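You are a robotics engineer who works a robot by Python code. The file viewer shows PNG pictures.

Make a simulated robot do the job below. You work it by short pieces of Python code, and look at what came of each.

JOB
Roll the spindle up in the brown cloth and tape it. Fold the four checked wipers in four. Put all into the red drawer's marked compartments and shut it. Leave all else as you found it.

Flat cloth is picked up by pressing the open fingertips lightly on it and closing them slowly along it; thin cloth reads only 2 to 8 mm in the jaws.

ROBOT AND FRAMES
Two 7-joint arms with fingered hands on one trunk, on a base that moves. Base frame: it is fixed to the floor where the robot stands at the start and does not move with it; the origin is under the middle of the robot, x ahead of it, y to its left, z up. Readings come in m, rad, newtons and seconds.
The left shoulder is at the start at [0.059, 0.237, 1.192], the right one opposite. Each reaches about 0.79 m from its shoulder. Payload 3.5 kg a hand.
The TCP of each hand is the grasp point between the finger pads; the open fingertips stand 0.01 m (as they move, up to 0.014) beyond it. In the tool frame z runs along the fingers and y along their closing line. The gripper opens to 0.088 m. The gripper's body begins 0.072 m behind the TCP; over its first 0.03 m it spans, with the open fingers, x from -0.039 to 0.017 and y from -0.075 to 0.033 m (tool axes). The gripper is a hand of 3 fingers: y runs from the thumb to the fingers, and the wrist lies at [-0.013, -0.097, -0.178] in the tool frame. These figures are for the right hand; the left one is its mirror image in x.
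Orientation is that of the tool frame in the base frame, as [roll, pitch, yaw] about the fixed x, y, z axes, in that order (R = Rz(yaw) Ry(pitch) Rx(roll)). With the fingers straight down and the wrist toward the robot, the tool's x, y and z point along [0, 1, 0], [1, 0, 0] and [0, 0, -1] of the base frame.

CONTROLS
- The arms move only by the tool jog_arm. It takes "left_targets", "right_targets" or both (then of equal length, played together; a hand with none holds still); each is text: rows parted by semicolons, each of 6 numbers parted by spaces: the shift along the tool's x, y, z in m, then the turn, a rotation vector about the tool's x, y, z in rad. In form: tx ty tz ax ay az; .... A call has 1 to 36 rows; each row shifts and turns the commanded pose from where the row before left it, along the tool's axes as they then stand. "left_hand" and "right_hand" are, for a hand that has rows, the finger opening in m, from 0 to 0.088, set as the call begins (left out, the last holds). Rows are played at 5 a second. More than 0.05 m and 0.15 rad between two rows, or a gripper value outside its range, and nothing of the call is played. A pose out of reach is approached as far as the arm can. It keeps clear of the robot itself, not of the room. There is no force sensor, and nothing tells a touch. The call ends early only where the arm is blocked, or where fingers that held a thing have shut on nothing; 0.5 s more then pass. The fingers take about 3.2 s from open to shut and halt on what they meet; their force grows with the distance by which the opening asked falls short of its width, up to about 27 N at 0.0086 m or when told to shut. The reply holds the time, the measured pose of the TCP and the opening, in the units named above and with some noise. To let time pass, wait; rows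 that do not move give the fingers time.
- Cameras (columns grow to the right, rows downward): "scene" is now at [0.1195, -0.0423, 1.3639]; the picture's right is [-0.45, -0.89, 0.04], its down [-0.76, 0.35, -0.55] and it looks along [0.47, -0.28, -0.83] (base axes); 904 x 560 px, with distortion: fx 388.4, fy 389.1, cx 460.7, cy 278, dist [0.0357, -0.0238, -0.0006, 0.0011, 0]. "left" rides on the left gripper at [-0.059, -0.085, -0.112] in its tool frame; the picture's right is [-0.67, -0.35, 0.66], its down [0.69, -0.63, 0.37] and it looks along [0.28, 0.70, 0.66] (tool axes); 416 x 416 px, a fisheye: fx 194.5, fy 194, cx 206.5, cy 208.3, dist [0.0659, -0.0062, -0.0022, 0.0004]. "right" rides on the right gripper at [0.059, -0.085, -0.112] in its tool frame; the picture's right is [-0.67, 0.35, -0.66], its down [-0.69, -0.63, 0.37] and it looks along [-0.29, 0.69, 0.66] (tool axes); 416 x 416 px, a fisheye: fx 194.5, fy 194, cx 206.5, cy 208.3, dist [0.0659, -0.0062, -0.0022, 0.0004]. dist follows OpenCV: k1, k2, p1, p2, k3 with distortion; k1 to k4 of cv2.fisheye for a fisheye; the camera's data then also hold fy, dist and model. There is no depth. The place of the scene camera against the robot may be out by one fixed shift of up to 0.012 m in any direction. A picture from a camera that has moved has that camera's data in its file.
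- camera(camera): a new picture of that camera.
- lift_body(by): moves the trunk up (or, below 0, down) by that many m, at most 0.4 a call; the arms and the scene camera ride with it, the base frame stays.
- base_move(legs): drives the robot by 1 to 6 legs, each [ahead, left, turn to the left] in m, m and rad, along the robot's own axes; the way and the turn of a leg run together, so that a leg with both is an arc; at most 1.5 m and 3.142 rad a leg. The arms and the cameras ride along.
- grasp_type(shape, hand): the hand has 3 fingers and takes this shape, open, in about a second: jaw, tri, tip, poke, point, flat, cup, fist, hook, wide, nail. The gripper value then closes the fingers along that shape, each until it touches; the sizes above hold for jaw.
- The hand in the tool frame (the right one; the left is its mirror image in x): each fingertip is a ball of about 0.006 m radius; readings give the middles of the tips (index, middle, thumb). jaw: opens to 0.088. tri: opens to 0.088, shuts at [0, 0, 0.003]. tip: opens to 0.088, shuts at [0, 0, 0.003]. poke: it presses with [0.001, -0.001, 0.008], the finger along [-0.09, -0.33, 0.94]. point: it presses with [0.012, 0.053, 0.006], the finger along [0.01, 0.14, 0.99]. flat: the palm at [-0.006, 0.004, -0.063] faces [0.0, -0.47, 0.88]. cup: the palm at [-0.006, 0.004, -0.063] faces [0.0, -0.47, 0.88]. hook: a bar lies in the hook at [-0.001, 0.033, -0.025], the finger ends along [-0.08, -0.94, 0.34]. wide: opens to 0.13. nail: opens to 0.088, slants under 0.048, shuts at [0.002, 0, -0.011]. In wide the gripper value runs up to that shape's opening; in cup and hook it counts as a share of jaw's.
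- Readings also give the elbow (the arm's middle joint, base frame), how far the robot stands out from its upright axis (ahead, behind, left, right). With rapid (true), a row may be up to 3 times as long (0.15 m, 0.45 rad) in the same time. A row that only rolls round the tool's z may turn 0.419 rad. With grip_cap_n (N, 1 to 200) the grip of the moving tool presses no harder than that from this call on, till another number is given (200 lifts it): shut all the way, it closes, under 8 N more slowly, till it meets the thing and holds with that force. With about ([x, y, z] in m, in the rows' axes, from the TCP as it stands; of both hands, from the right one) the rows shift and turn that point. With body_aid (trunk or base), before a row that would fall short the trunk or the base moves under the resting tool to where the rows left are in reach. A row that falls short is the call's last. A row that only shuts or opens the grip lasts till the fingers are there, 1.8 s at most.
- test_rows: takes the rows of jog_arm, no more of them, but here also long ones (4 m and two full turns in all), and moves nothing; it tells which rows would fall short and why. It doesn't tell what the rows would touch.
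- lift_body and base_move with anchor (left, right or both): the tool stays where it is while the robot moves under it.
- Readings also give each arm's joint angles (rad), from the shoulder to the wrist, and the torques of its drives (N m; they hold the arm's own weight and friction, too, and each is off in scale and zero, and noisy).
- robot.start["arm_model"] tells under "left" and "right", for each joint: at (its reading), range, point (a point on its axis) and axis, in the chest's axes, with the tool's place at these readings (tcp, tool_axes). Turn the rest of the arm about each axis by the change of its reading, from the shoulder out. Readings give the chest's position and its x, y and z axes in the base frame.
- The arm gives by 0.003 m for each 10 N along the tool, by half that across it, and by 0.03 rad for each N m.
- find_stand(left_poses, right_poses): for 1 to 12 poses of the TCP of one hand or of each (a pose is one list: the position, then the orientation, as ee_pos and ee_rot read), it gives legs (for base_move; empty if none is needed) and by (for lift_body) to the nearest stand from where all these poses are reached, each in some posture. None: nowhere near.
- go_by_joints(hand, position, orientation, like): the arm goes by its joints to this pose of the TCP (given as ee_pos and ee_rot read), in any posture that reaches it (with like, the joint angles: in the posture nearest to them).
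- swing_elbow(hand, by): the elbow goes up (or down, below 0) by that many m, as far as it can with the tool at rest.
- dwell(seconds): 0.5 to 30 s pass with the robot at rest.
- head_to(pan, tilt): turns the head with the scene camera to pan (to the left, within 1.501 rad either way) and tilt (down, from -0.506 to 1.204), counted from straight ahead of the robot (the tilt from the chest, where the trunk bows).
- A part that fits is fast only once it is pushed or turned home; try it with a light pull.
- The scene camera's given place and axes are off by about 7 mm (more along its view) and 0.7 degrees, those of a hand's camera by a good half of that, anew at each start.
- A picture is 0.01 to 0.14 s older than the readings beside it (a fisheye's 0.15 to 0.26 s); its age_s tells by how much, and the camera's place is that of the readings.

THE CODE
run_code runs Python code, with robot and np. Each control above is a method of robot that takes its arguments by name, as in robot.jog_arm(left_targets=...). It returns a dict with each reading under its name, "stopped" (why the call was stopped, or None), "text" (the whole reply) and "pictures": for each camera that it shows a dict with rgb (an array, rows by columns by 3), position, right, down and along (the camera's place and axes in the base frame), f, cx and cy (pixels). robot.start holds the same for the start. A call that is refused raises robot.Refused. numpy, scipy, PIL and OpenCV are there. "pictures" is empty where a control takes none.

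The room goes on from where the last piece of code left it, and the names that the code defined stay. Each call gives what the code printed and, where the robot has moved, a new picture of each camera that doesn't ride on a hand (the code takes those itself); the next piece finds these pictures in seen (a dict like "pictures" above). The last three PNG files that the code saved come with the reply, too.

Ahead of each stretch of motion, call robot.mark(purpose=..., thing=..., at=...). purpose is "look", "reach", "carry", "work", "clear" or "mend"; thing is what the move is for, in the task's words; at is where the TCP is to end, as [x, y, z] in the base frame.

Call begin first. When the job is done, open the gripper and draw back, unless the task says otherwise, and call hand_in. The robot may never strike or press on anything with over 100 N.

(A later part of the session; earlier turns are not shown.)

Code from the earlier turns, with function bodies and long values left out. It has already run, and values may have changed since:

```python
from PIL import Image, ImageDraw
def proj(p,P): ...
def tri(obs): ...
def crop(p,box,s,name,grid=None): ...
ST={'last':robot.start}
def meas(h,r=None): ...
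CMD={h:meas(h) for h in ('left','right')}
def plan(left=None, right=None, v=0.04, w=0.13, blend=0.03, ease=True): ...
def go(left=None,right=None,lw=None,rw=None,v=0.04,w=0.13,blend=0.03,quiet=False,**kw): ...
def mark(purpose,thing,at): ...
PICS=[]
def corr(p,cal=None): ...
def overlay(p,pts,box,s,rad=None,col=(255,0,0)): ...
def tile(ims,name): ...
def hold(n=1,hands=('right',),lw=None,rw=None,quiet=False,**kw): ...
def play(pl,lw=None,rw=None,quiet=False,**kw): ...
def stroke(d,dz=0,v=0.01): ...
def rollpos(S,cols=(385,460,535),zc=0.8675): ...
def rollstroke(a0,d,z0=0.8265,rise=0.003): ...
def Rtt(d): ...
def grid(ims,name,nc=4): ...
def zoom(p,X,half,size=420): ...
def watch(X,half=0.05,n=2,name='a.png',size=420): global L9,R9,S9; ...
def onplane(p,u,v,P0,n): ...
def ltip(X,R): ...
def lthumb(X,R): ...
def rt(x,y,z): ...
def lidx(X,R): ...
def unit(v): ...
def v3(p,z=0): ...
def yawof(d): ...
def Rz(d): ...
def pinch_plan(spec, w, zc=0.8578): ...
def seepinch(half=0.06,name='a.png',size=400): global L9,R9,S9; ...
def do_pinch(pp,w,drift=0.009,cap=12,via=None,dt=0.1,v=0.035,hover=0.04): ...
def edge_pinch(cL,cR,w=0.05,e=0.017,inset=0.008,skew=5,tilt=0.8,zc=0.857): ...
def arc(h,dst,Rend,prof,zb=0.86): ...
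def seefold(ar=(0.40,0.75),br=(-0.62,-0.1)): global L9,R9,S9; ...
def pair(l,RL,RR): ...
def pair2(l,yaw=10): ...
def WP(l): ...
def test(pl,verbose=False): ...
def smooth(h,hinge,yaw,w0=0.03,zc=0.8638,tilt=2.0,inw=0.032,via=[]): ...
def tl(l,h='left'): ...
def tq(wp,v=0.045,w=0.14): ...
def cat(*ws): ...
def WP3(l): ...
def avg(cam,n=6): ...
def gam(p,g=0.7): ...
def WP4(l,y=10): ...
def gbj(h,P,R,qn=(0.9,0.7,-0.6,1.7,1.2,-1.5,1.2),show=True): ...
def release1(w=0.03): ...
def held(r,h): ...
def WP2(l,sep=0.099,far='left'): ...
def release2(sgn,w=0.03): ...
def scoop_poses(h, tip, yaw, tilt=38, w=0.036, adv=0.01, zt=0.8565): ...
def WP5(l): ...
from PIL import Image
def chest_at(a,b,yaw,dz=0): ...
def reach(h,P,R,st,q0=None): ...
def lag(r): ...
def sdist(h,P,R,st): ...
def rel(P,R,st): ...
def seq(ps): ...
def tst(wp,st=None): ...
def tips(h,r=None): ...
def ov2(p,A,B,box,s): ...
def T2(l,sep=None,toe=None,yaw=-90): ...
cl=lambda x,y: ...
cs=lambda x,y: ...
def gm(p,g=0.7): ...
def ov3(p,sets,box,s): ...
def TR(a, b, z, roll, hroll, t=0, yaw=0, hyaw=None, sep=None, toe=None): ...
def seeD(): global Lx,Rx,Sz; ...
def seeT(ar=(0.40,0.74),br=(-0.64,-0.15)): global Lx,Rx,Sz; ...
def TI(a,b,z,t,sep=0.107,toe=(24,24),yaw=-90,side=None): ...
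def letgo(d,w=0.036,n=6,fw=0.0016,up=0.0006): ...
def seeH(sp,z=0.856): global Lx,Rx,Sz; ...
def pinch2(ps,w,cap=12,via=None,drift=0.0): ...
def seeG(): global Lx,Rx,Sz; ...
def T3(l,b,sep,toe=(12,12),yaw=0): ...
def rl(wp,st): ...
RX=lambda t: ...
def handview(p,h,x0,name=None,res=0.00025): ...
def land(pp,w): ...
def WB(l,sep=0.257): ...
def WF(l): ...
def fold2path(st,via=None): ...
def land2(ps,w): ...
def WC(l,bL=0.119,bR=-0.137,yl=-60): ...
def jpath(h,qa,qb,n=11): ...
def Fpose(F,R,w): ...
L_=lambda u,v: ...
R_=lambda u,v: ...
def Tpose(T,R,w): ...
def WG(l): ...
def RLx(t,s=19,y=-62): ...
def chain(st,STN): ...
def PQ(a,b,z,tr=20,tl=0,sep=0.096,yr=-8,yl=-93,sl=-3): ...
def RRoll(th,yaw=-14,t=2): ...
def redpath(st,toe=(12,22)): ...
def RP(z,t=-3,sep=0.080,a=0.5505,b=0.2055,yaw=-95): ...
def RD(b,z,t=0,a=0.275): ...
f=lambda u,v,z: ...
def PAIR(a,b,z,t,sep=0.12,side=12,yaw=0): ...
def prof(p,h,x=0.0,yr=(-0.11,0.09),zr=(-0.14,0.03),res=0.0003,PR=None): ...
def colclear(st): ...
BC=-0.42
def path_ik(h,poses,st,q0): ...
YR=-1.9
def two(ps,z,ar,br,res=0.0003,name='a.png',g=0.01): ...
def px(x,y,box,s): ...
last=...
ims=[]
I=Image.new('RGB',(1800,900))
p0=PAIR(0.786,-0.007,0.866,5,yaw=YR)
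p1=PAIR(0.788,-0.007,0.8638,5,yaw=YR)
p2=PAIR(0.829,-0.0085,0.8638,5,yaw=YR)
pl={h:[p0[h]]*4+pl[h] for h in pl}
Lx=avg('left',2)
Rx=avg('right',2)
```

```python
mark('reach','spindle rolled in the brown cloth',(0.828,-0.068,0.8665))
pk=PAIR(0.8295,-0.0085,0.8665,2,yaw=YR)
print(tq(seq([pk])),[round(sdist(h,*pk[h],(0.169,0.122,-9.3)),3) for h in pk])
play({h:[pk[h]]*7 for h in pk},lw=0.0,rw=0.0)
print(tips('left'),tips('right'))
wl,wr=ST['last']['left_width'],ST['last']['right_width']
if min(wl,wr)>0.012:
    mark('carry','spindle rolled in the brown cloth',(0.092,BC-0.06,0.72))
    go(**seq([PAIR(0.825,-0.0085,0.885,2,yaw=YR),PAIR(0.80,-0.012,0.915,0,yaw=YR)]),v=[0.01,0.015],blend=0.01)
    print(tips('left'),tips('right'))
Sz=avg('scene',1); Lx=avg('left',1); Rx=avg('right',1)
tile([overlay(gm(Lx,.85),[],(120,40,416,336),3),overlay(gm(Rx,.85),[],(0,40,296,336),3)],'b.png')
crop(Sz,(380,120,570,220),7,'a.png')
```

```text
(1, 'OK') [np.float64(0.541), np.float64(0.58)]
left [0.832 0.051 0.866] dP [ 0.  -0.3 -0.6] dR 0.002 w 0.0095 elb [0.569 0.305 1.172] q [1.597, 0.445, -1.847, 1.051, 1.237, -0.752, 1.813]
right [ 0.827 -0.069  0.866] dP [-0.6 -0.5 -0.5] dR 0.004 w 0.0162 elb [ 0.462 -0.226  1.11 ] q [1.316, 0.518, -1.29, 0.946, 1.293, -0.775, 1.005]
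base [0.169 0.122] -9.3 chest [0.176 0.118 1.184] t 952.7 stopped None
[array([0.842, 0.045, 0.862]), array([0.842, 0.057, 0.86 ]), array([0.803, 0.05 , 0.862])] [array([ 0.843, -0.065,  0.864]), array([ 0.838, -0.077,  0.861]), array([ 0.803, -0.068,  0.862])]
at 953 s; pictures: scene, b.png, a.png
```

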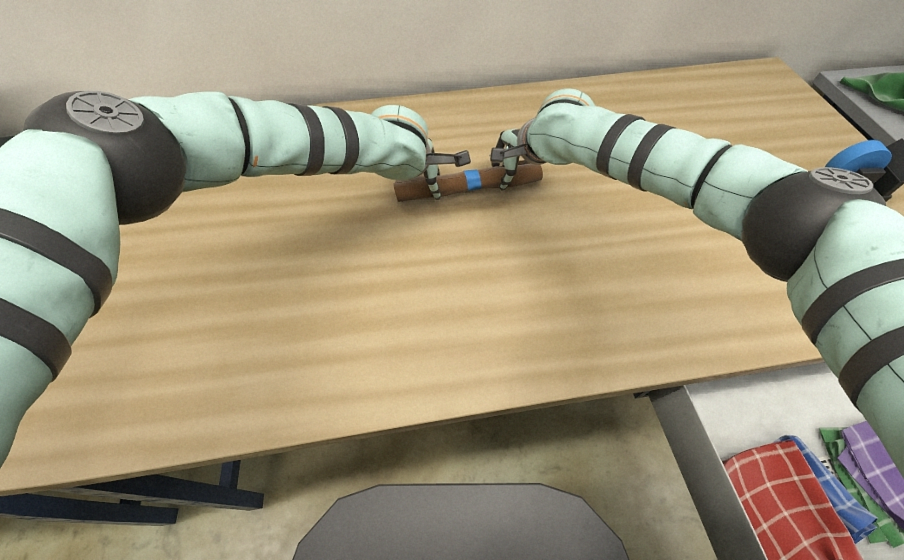

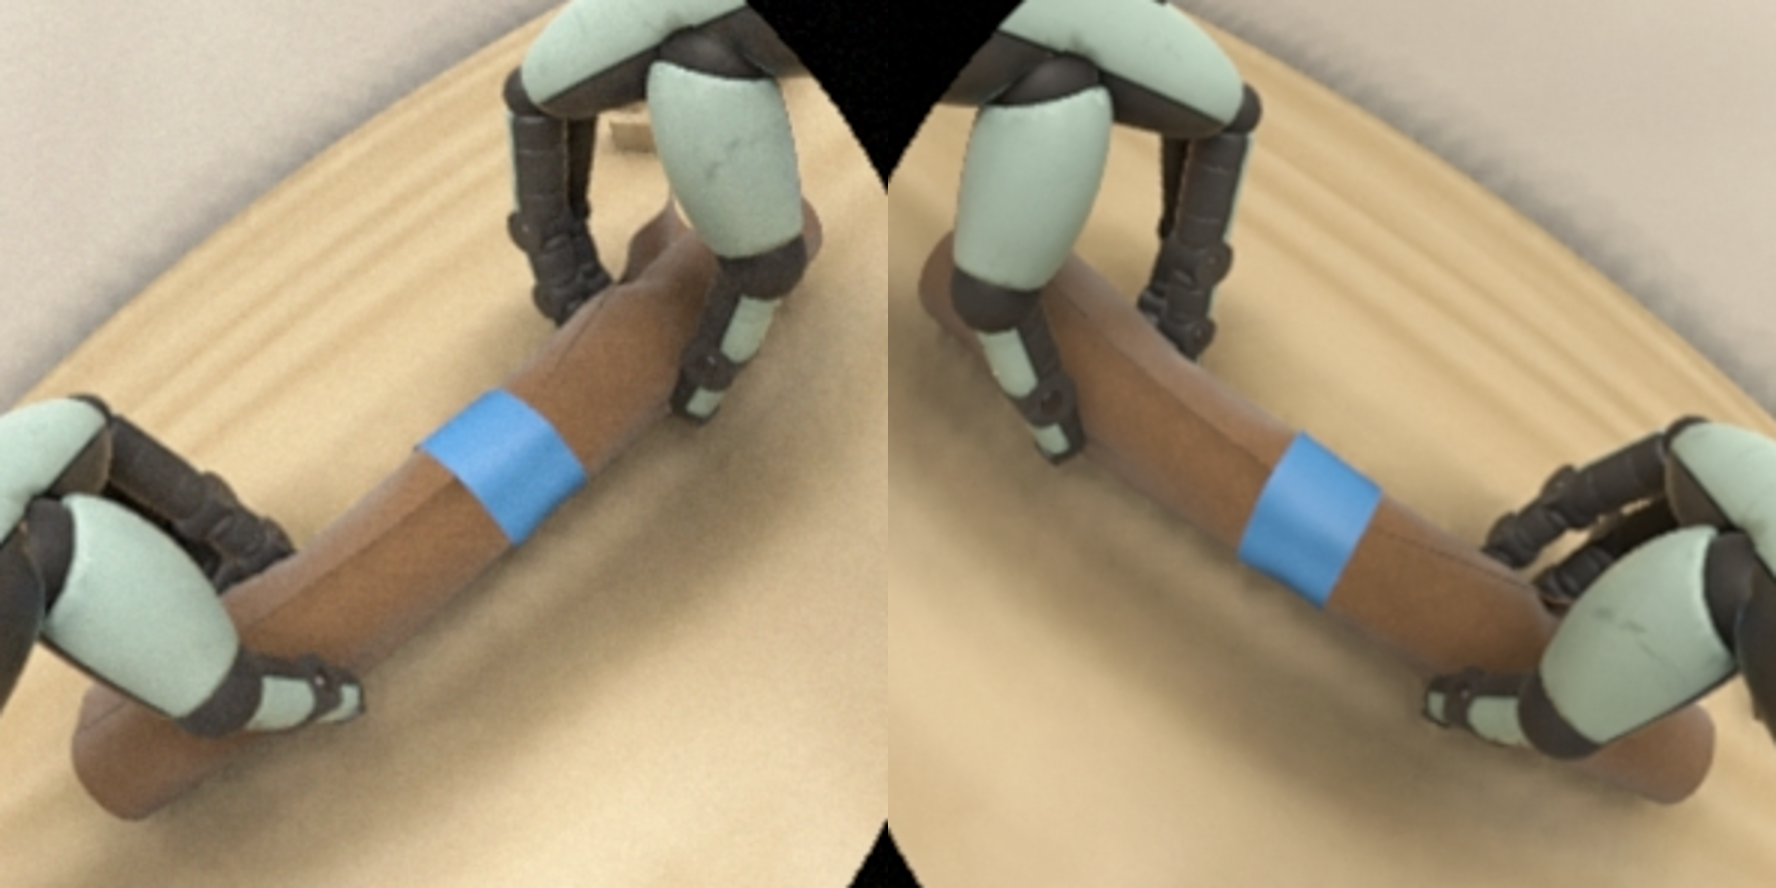

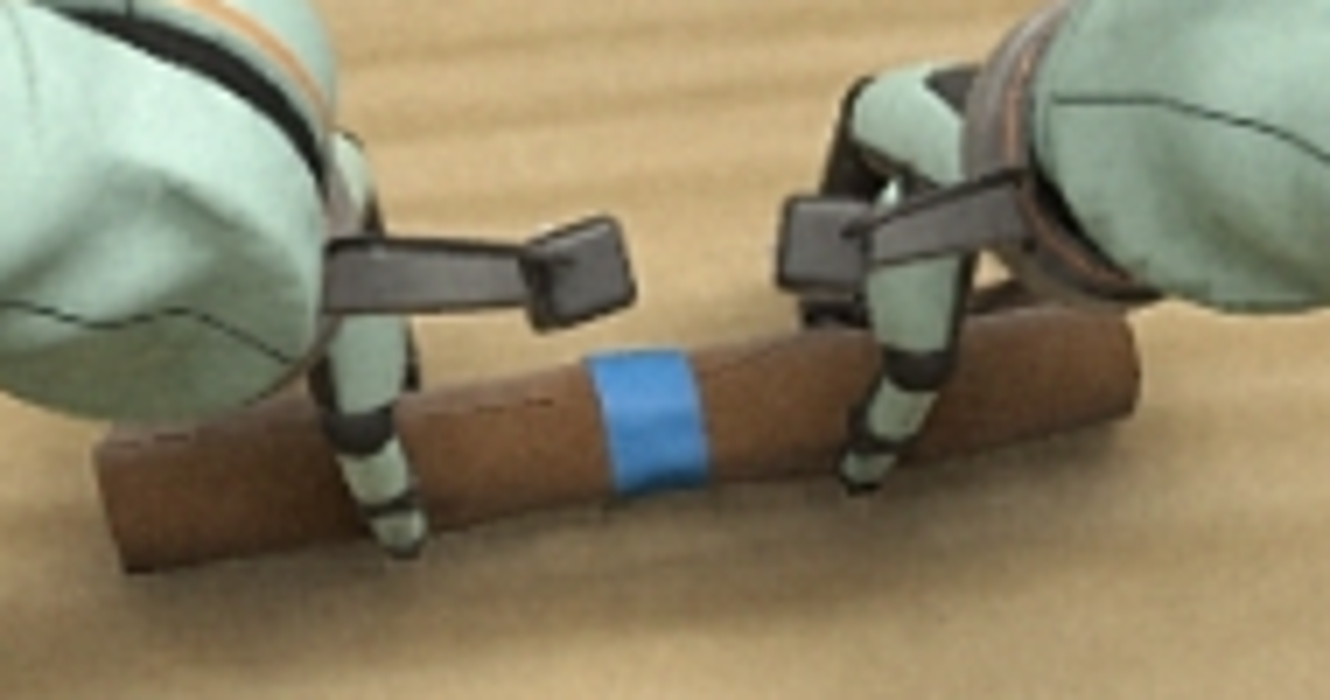

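```python
mark('mend','spindle rolled in the brown cloth',(0.807,-0.064,0.867))
p0={h:CMD[h] for h in ('left','right')}
pk=PAIR(0.809,-0.0045,0.8668,-10,yaw=YR)
pl=plan(**seq([pk]),v=0.006,w=0.06)
pl={h:[p0[h]]*4+pl[h] for h in pl}; print(len(pl['left']))
play(pl,lw=0.043,rw=0.043,quiet=True)
hold(1,('left','right'),lw=0.0,rw=0.0)
print(tips('left'),tips('right'))
Sz=avg('scene',1); Lx=avg('left',1); Rx=avg('right',1)
tile([overlay(gm(Lx,.85),[],(120,40,416,336),3),overlay(gm(Rx,.85),[],(0,40,296,336),3)],'b.png')
crop(Sz,(380,120,570,220),7,'a.png')
two([gm(Lx,.85),gm(Rx,.85)],0.866,(0.75,0.87),(-0.16,0.15),0.00025,'c.png')
```

```text
9
left [0.81  0.055 0.866] dP [-0.5 -0.4 -0.7] dR 0.004 w 0.0146 elb [0.568 0.306 1.168] q [1.576, 0.445, -1.749, 0.969, 1.642, -0.867, 1.48]
right [ 0.807 -0.066  0.867] dP [-0.2 -1.3  0.2] dR 0.010 w 0.0171 elb [ 0.47  -0.209  1.116] q [1.351, 0.466, -1.244, 0.833, 1.571, -1.009, 0.897]
base [0.169 0.122] -9.3 chest [0.175 0.118 1.184] t 959.3 stopped None
[array([0.823, 0.049, 0.862]), array([0.824, 0.062, 0.858]), array([0.784, 0.055, 0.867])] [array([ 0.823, -0.058,  0.862]), array([ 0.818, -0.074,  0.86 ]), array([ 0.782, -0.063,  0.868])]
at 960 s; pictures: scene, b.png, a.png, c.png
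```

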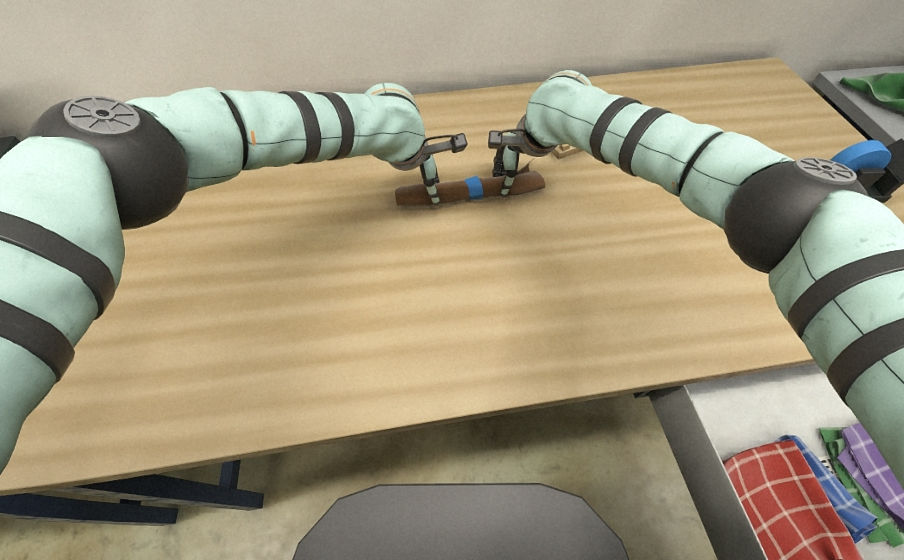

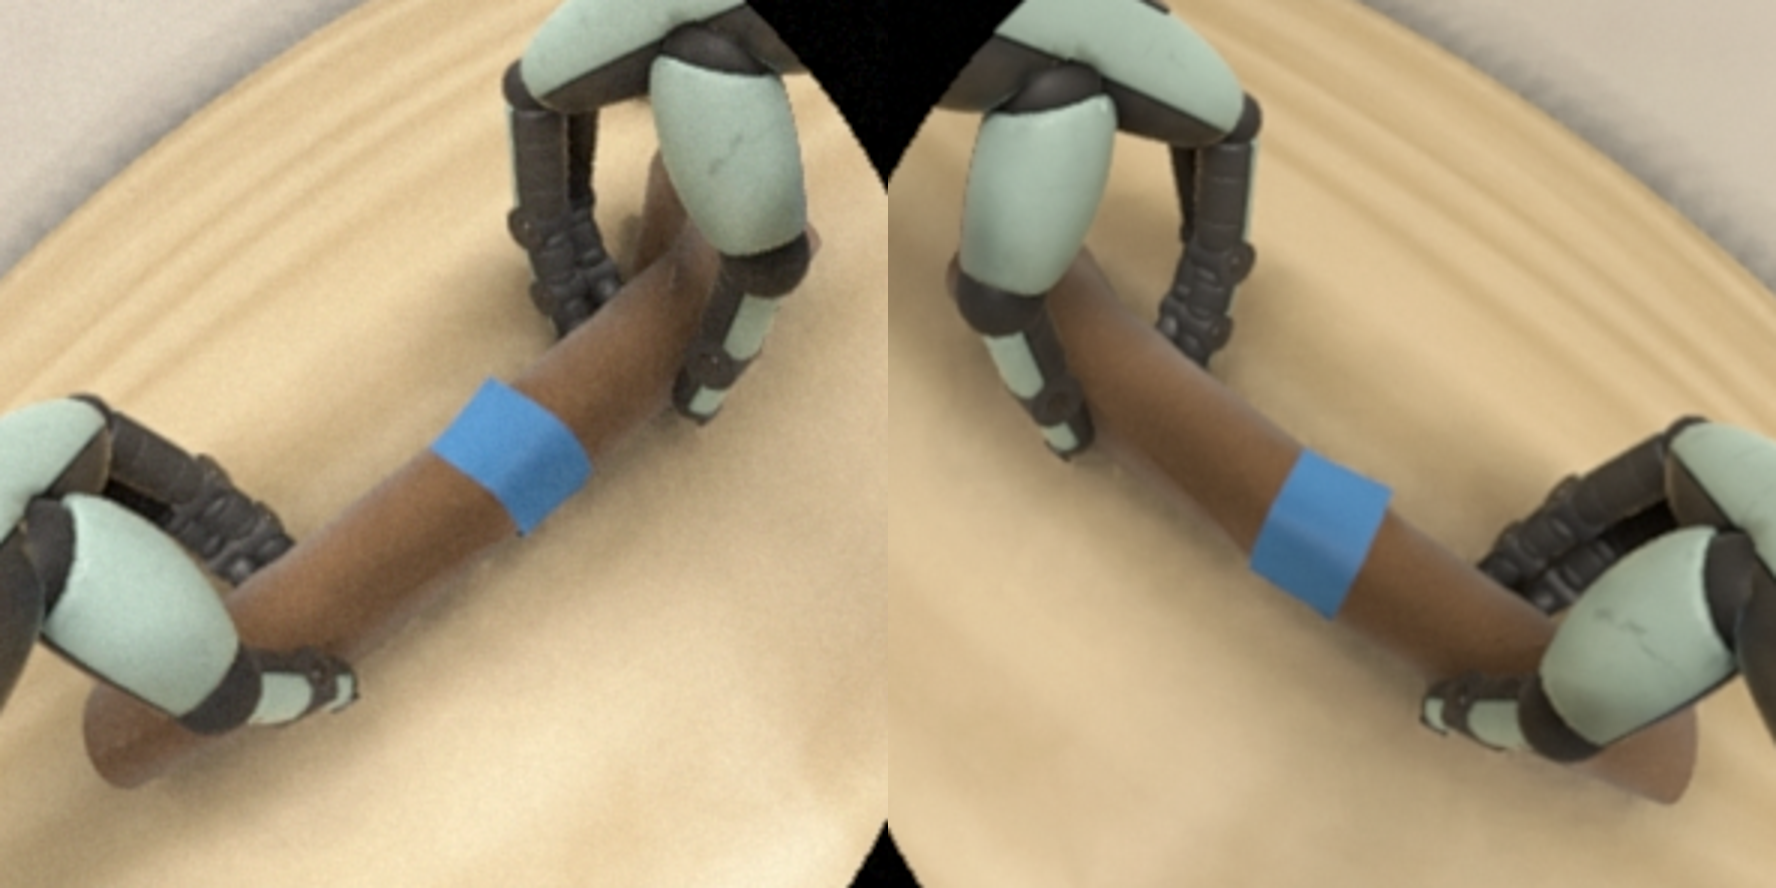

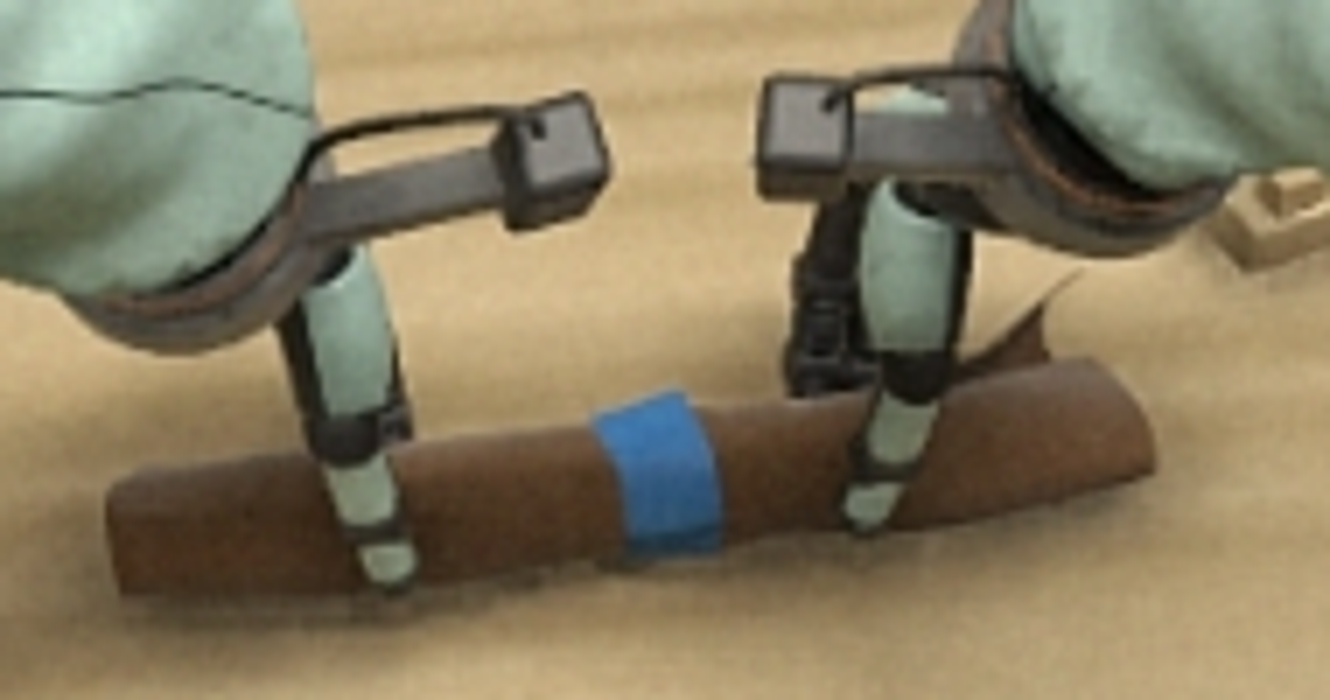

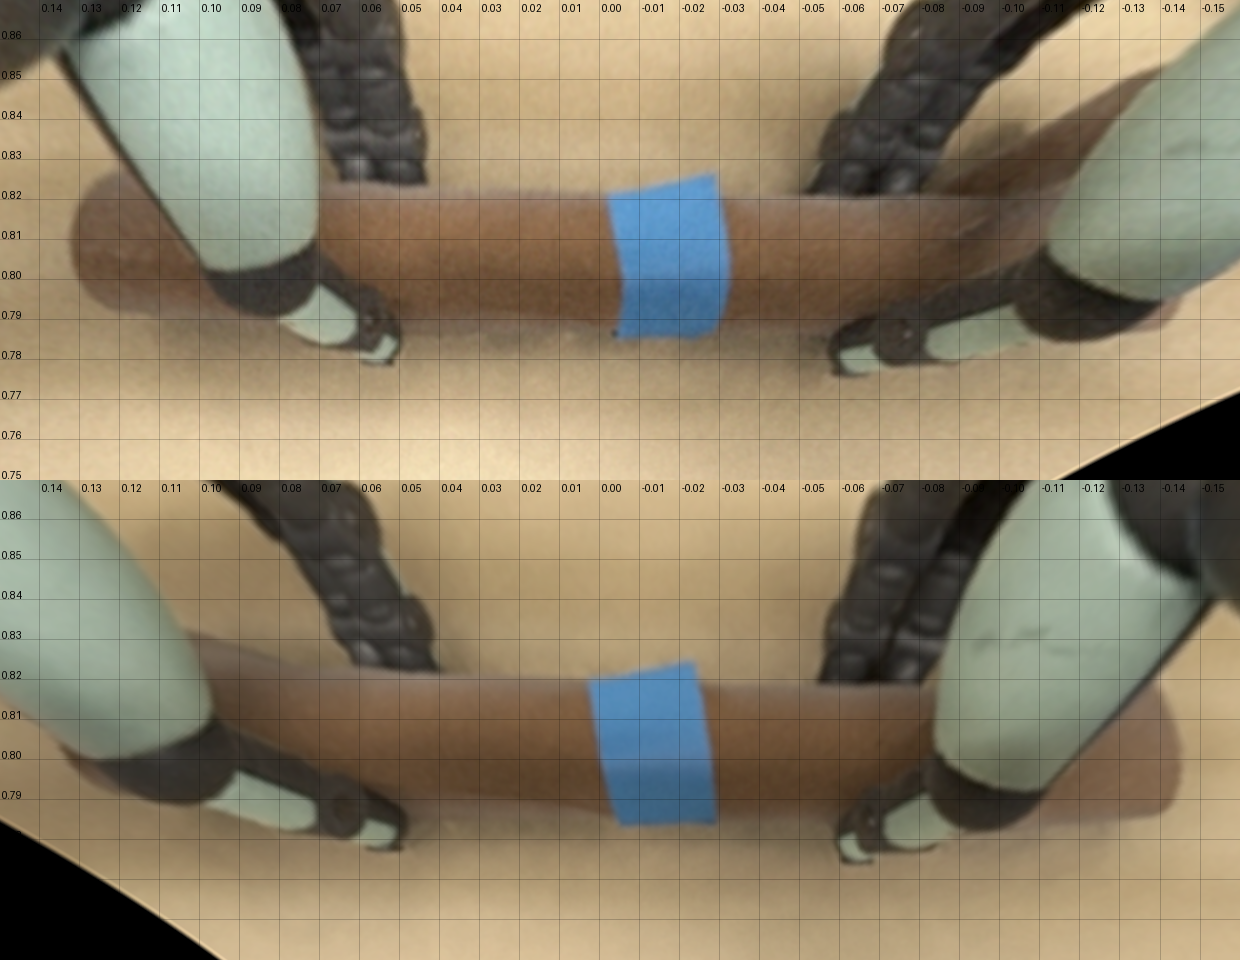

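```python
Sz=avg('scene',3); Lx=avg('left',3); Rx=avg('right',3)
tile([overlay(gm(Sz,.75),[],(480,140,560,210),11),overlay(gm(Lx,.7),[],(290,70,400,180),7)],'a.png')
tile([overlay(gm(Rx,.7),[],(150,150,330,340),4.5),overlay(gm(Rx,.7),[],(0,70,130,200),6.5)],'b.png')
```

```text
at 963 s; pictures: a.png, b.png
```

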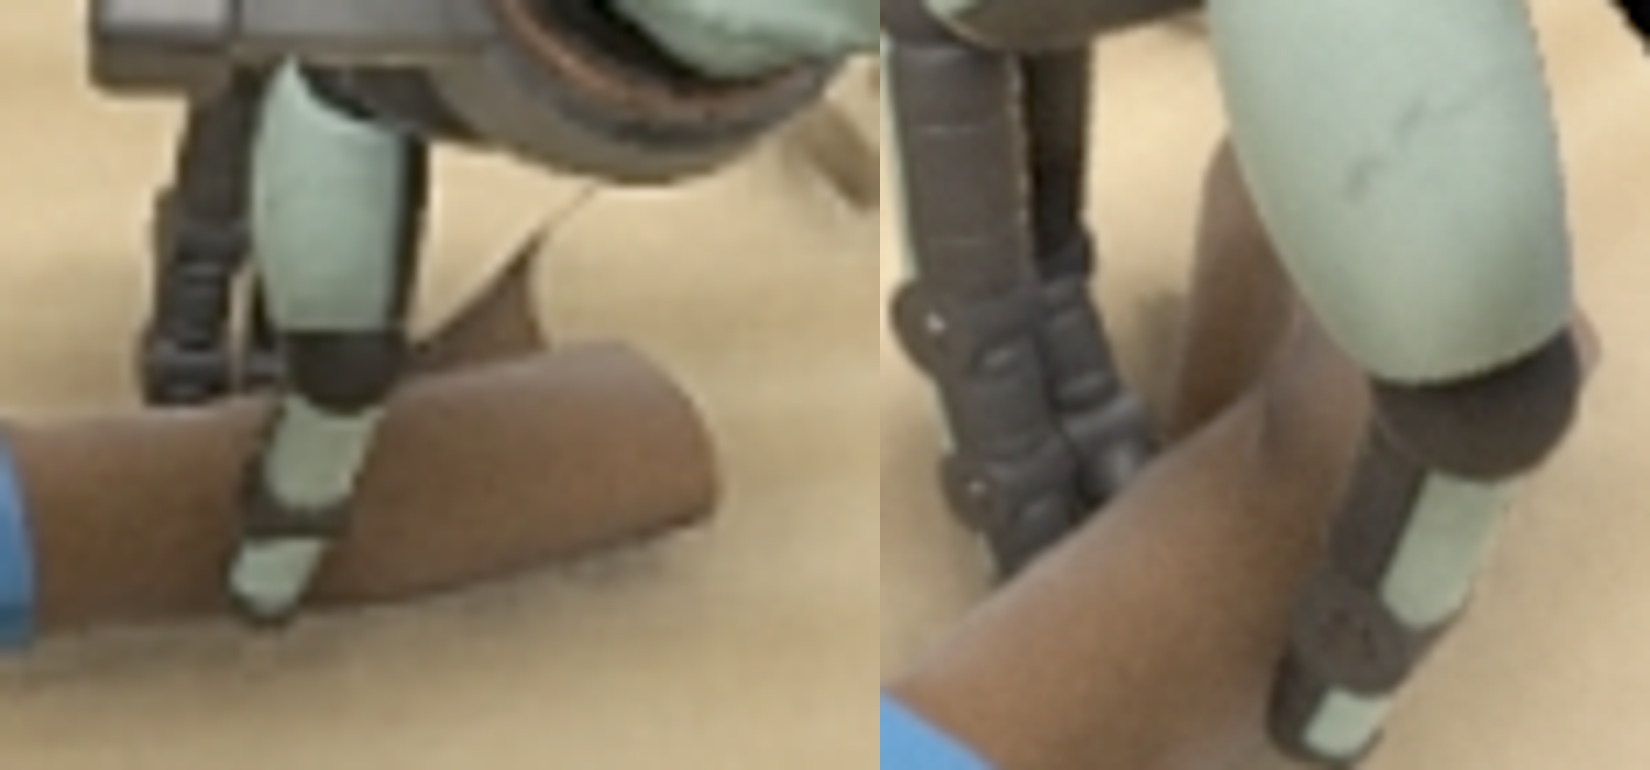

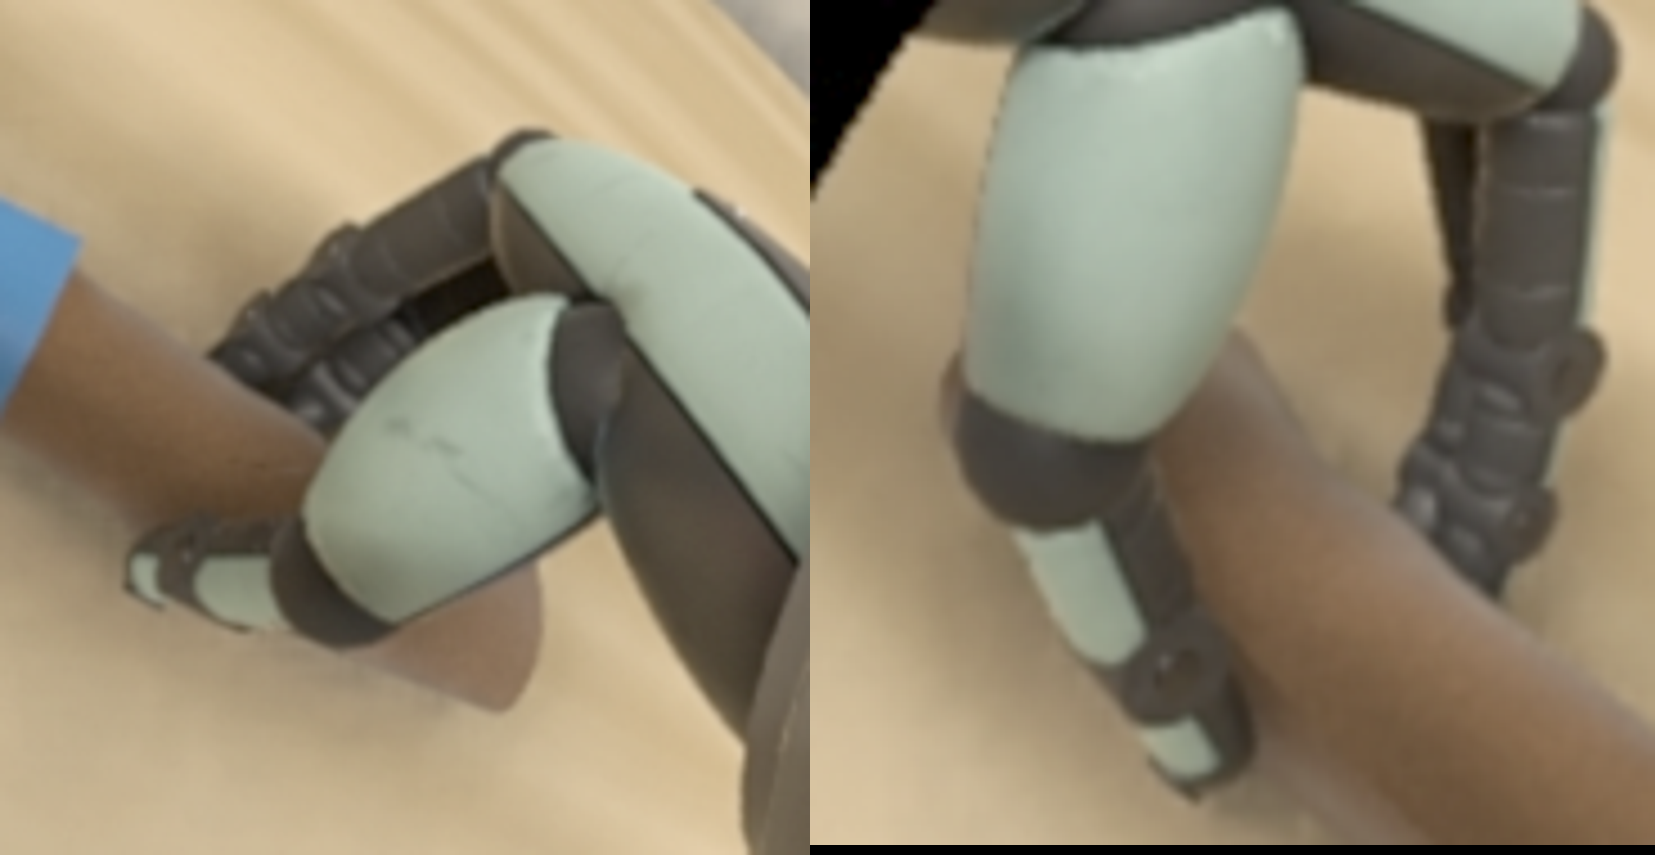

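```python
mark('mend','corner of the brown cloth',tuple(CMD['right'][0]))
P,R=CMD['right']
go(right=[(P+[0,0,0.004],R)],rw=0.06,v=0.0008)
Sz=avg('scene',2); Lx=avg('left',2); Rx=avg('right',2)
tile([overlay(gm(Sz,.75),[],(460,140,560,215),9),overlay(gm(Lx,.7),[],(250,70,400,220),5)],'a.png')
tile([overlay(gm(Rx,.7),[],(110,150,330,340),4.5)],'b.png')
```

```text
left [0.811 0.055 0.866] dP [ 0.1 -0.4 -0.8] dR 0.003 w 0.0134 elb [0.568 0.306 1.168] q [1.576, 0.445, -1.749, 0.969, 1.641, -0.867, 1.484]
right [ 0.807 -0.064  0.87 ] dP [-0.4  0.4 -0.4] dR 0.006 w 0.0599 elb [ 0.471 -0.21   1.118] q [1.354, 0.471, -1.243, 0.845, 1.574, -1.018, 0.902]
base [0.169 0.122] -9.3 chest [0.175 0.118 1.184] t 965.0 stopped None
at 965 s; pictures: scene, a.png, b.png
```

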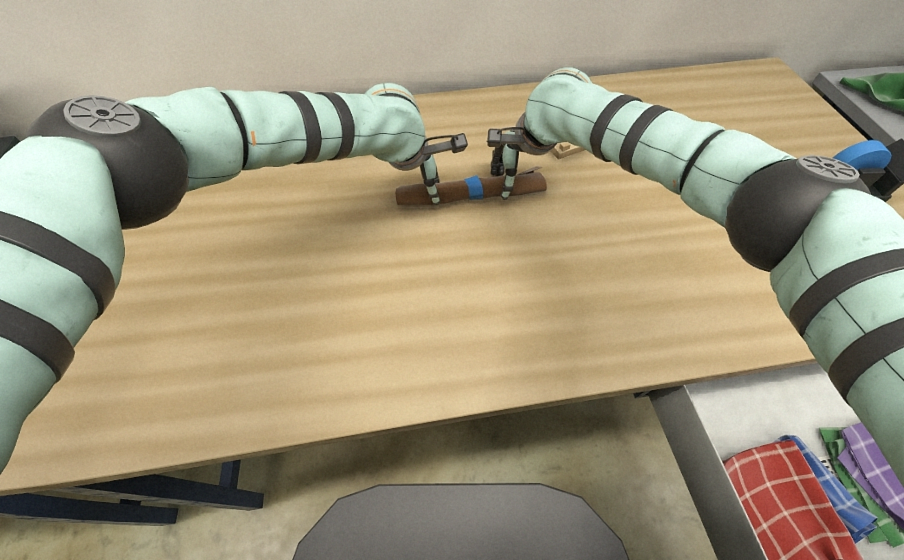

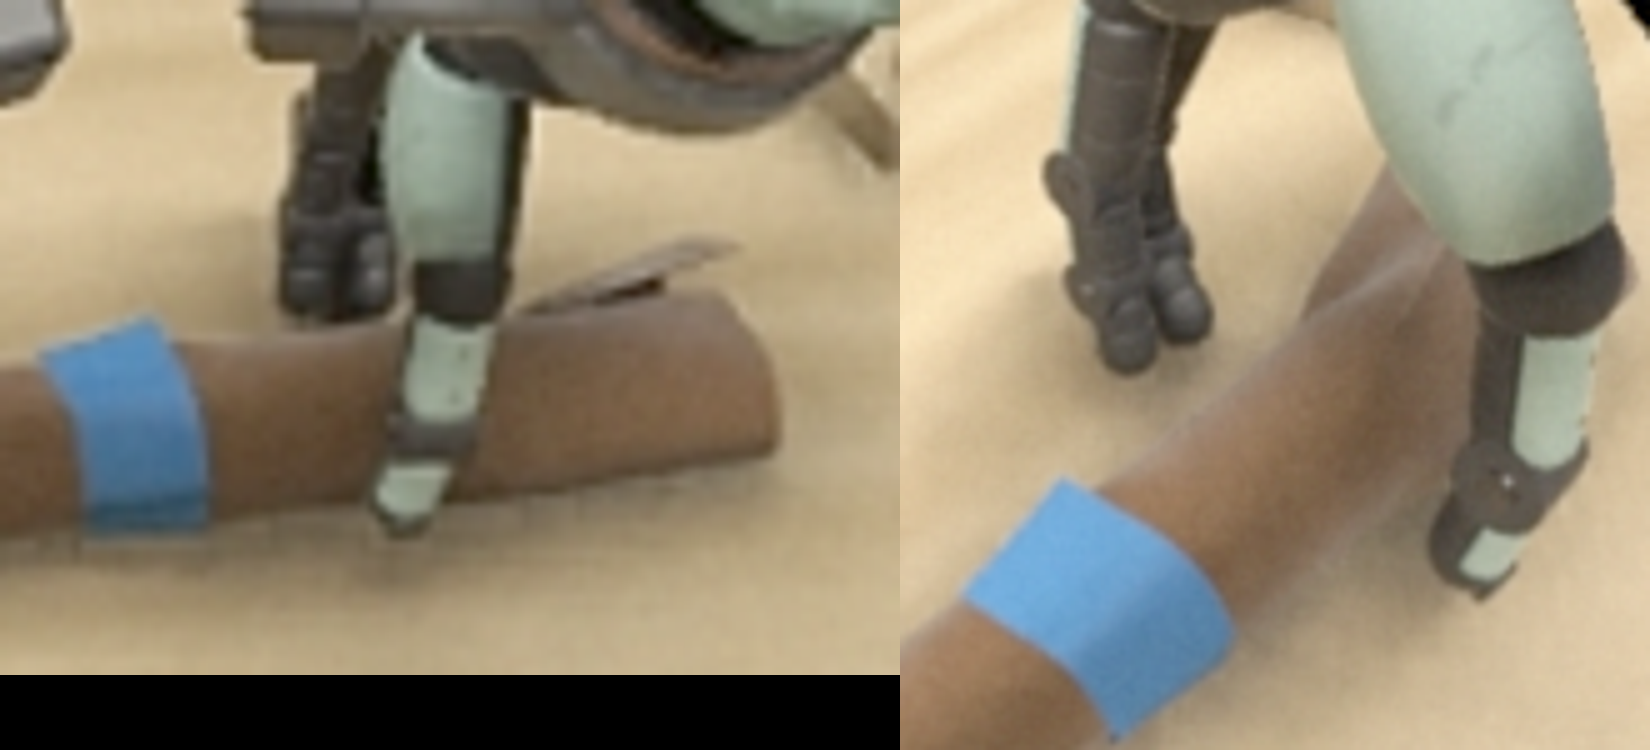

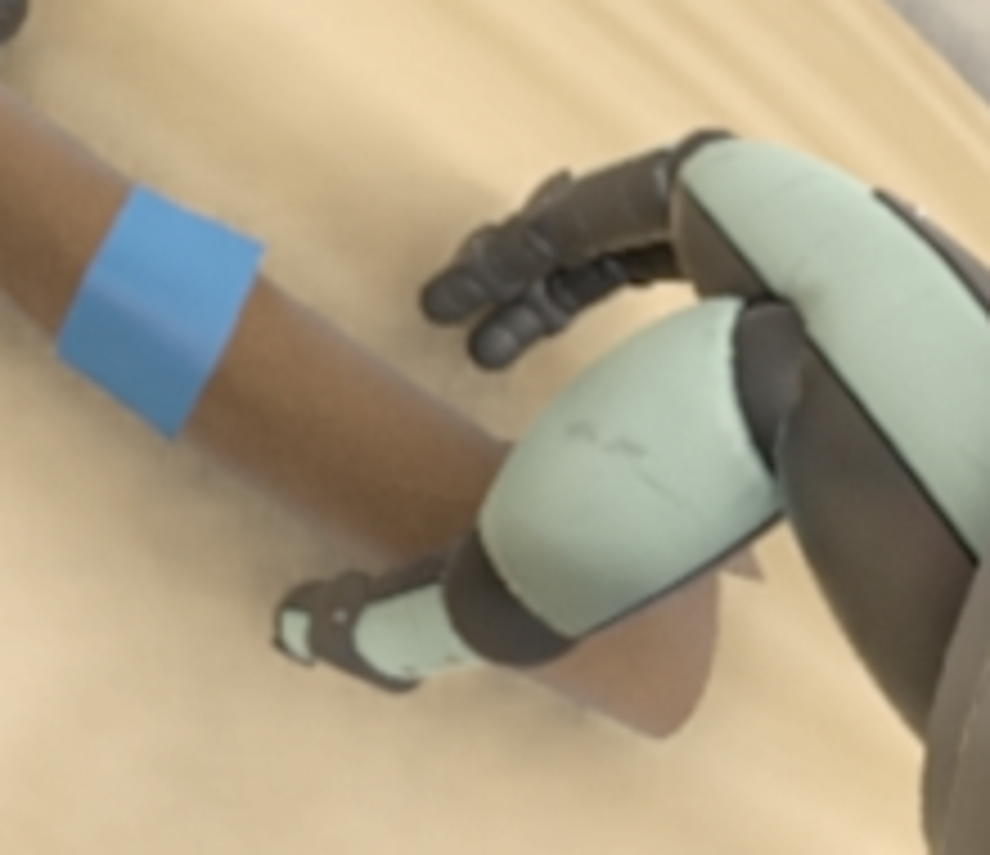

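```python
print('tip',tri([(Sz,*px(742,245,(460,140),9)),(Rx,*px(765,580,(110,150),4.5))]))
print('end low',tri([(Sz,*px(775,452,(460,140),9)),(Rx,*px(660,740,(110,150),4.5))]))
print('base',tri([(Sz,*px(520,312,(460,140),9)),(Lx,*px(1305-900,322,(250,70),5))]))
print('tape head R',tri([(Sz,*px(152,315,(460,140),9)),(Lx,*px(1063-900,478,(250,70),5)),(Rx,*px(265,245,(110,150),4.5))]))
print('tape head L',tri([(Sz,*px(38,352,(460,140),9)),(Lx,*px(965-900,595,(250,70),5)),(Rx,*px(138,183,(110,150),4.5))]))
two([gm(Sz,.7),gm(Lx,.7),gm(Rx,.7)],0.866,(0.77,0.86),(-0.17,0.02),0.0002,'c.png')
print(tips('right'))
```

```text
tip (array([ 0.815, -0.141,  0.882]), [0.0003, 0.0003])
end low (array([ 0.781, -0.142,  0.861]), [0.001, 0.001])
base (array([ 0.835, -0.102,  0.848]), [0.0056, 0.0056])
tape head R (array([ 0.817, -0.023,  0.882]), [0.0005, 0.0008, 0.0011])
tape head L (array([0.814, 0.   , 0.88 ]), [0.0002, 0.0004, 0.0005])
[array([ 0.842, -0.059,  0.861]), array([ 0.841, -0.075,  0.859]), array([ 0.77 , -0.063,  0.875])]
at 965 s; pictures: c.png
```

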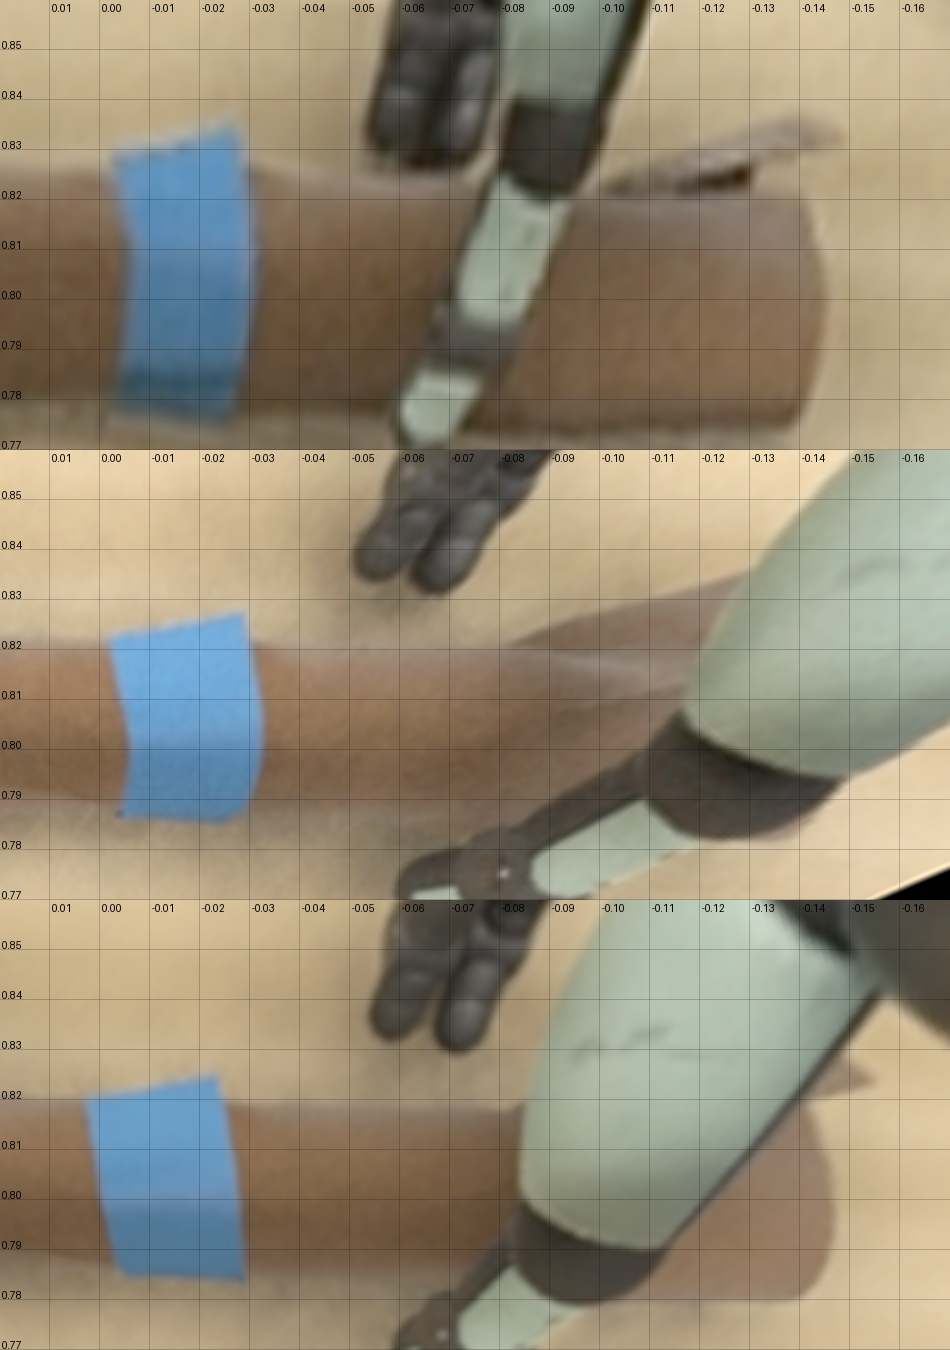

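```python
mark('reach','spindle rolled in the brown cloth',tuple(pk['right'][0]))
play({'right':[CMD['right']]*3+[pk['right']]*6},rw=0.0,quiet=True)
print(tips('left'),tips('right'),ST['last']['left_width'],ST['last']['right_width'])
tq0={h:np.array(ST['last'][h+'_joint torques']) for h in ('left','right')}
g=lambda h:np.linalg.norm(tips(h)[0]-tips(h)[2])
print(g('left'),g('right'))
if g('left')>0.035 and g('right')>0.035:
    mark('carry','spindle rolled in the brown cloth',(0.092,BC-0.06,0.72))
    go(**seq([PAIR(0.804,-0.0045,0.885,-10,yaw=YR),PAIR(0.77,-0.012,0.92,-10,yaw=YR)]),v=[0.01,0.02],blend=0.01)
    print(tips('left'),tips('right'),g('left'),g('right'))
Sz=avg('scene',1); Lx=avg('left',1); Rx=avg('right',1)
tile([overlay(gm(Lx,.85),[],(120,40,416,336),3),overlay(gm(Rx,.85),[],(0,40,296,336),3)],'b.png')
crop(Sz,(380,120,570,220),7,'a.png')
```

```text
[array([0.823, 0.048, 0.86 ]), array([0.824, 0.061, 0.857]), array([0.784, 0.055, 0.867])] [array([ 0.82 , -0.059,  0.865]), array([ 0.817, -0.075,  0.863]), array([ 0.781, -0.063,  0.872])] 0.0134 0.0132
0.039921673311623676 0.04017436993905439
left [0.771 0.048 0.92 ] dP [-0.7 -0.5  0.3] dR 0.005 w 0.0126 elb [0.57  0.328 1.226] q [1.73, 0.567, -1.803, 1.297, 1.611, -0.946, 1.747]
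right [ 0.767 -0.073  0.92 ] dP [-1.3 -0.8 -0.1] dR 0.004 w 0.0 elb [ 0.452 -0.269  1.152] q [1.391, 0.702, -1.286, 1.253, 1.569, -1.115, 1.161]
base [0.169 0.122] -9.3 chest [0.176 0.118 1.184] t 971.3 stopped None
[array([0.784, 0.04 , 0.914]), array([0.784, 0.053, 0.912]), array([0.746, 0.047, 0.922])] [array([ 0.767, -0.066,  0.918]), array([ 0.763, -0.081,  0.918]), array([ 0.759, -0.071,  0.919])] 0.039615779684363146 0.009201086892318721
at 972 s; pictures: scene, b.png, a.png
```

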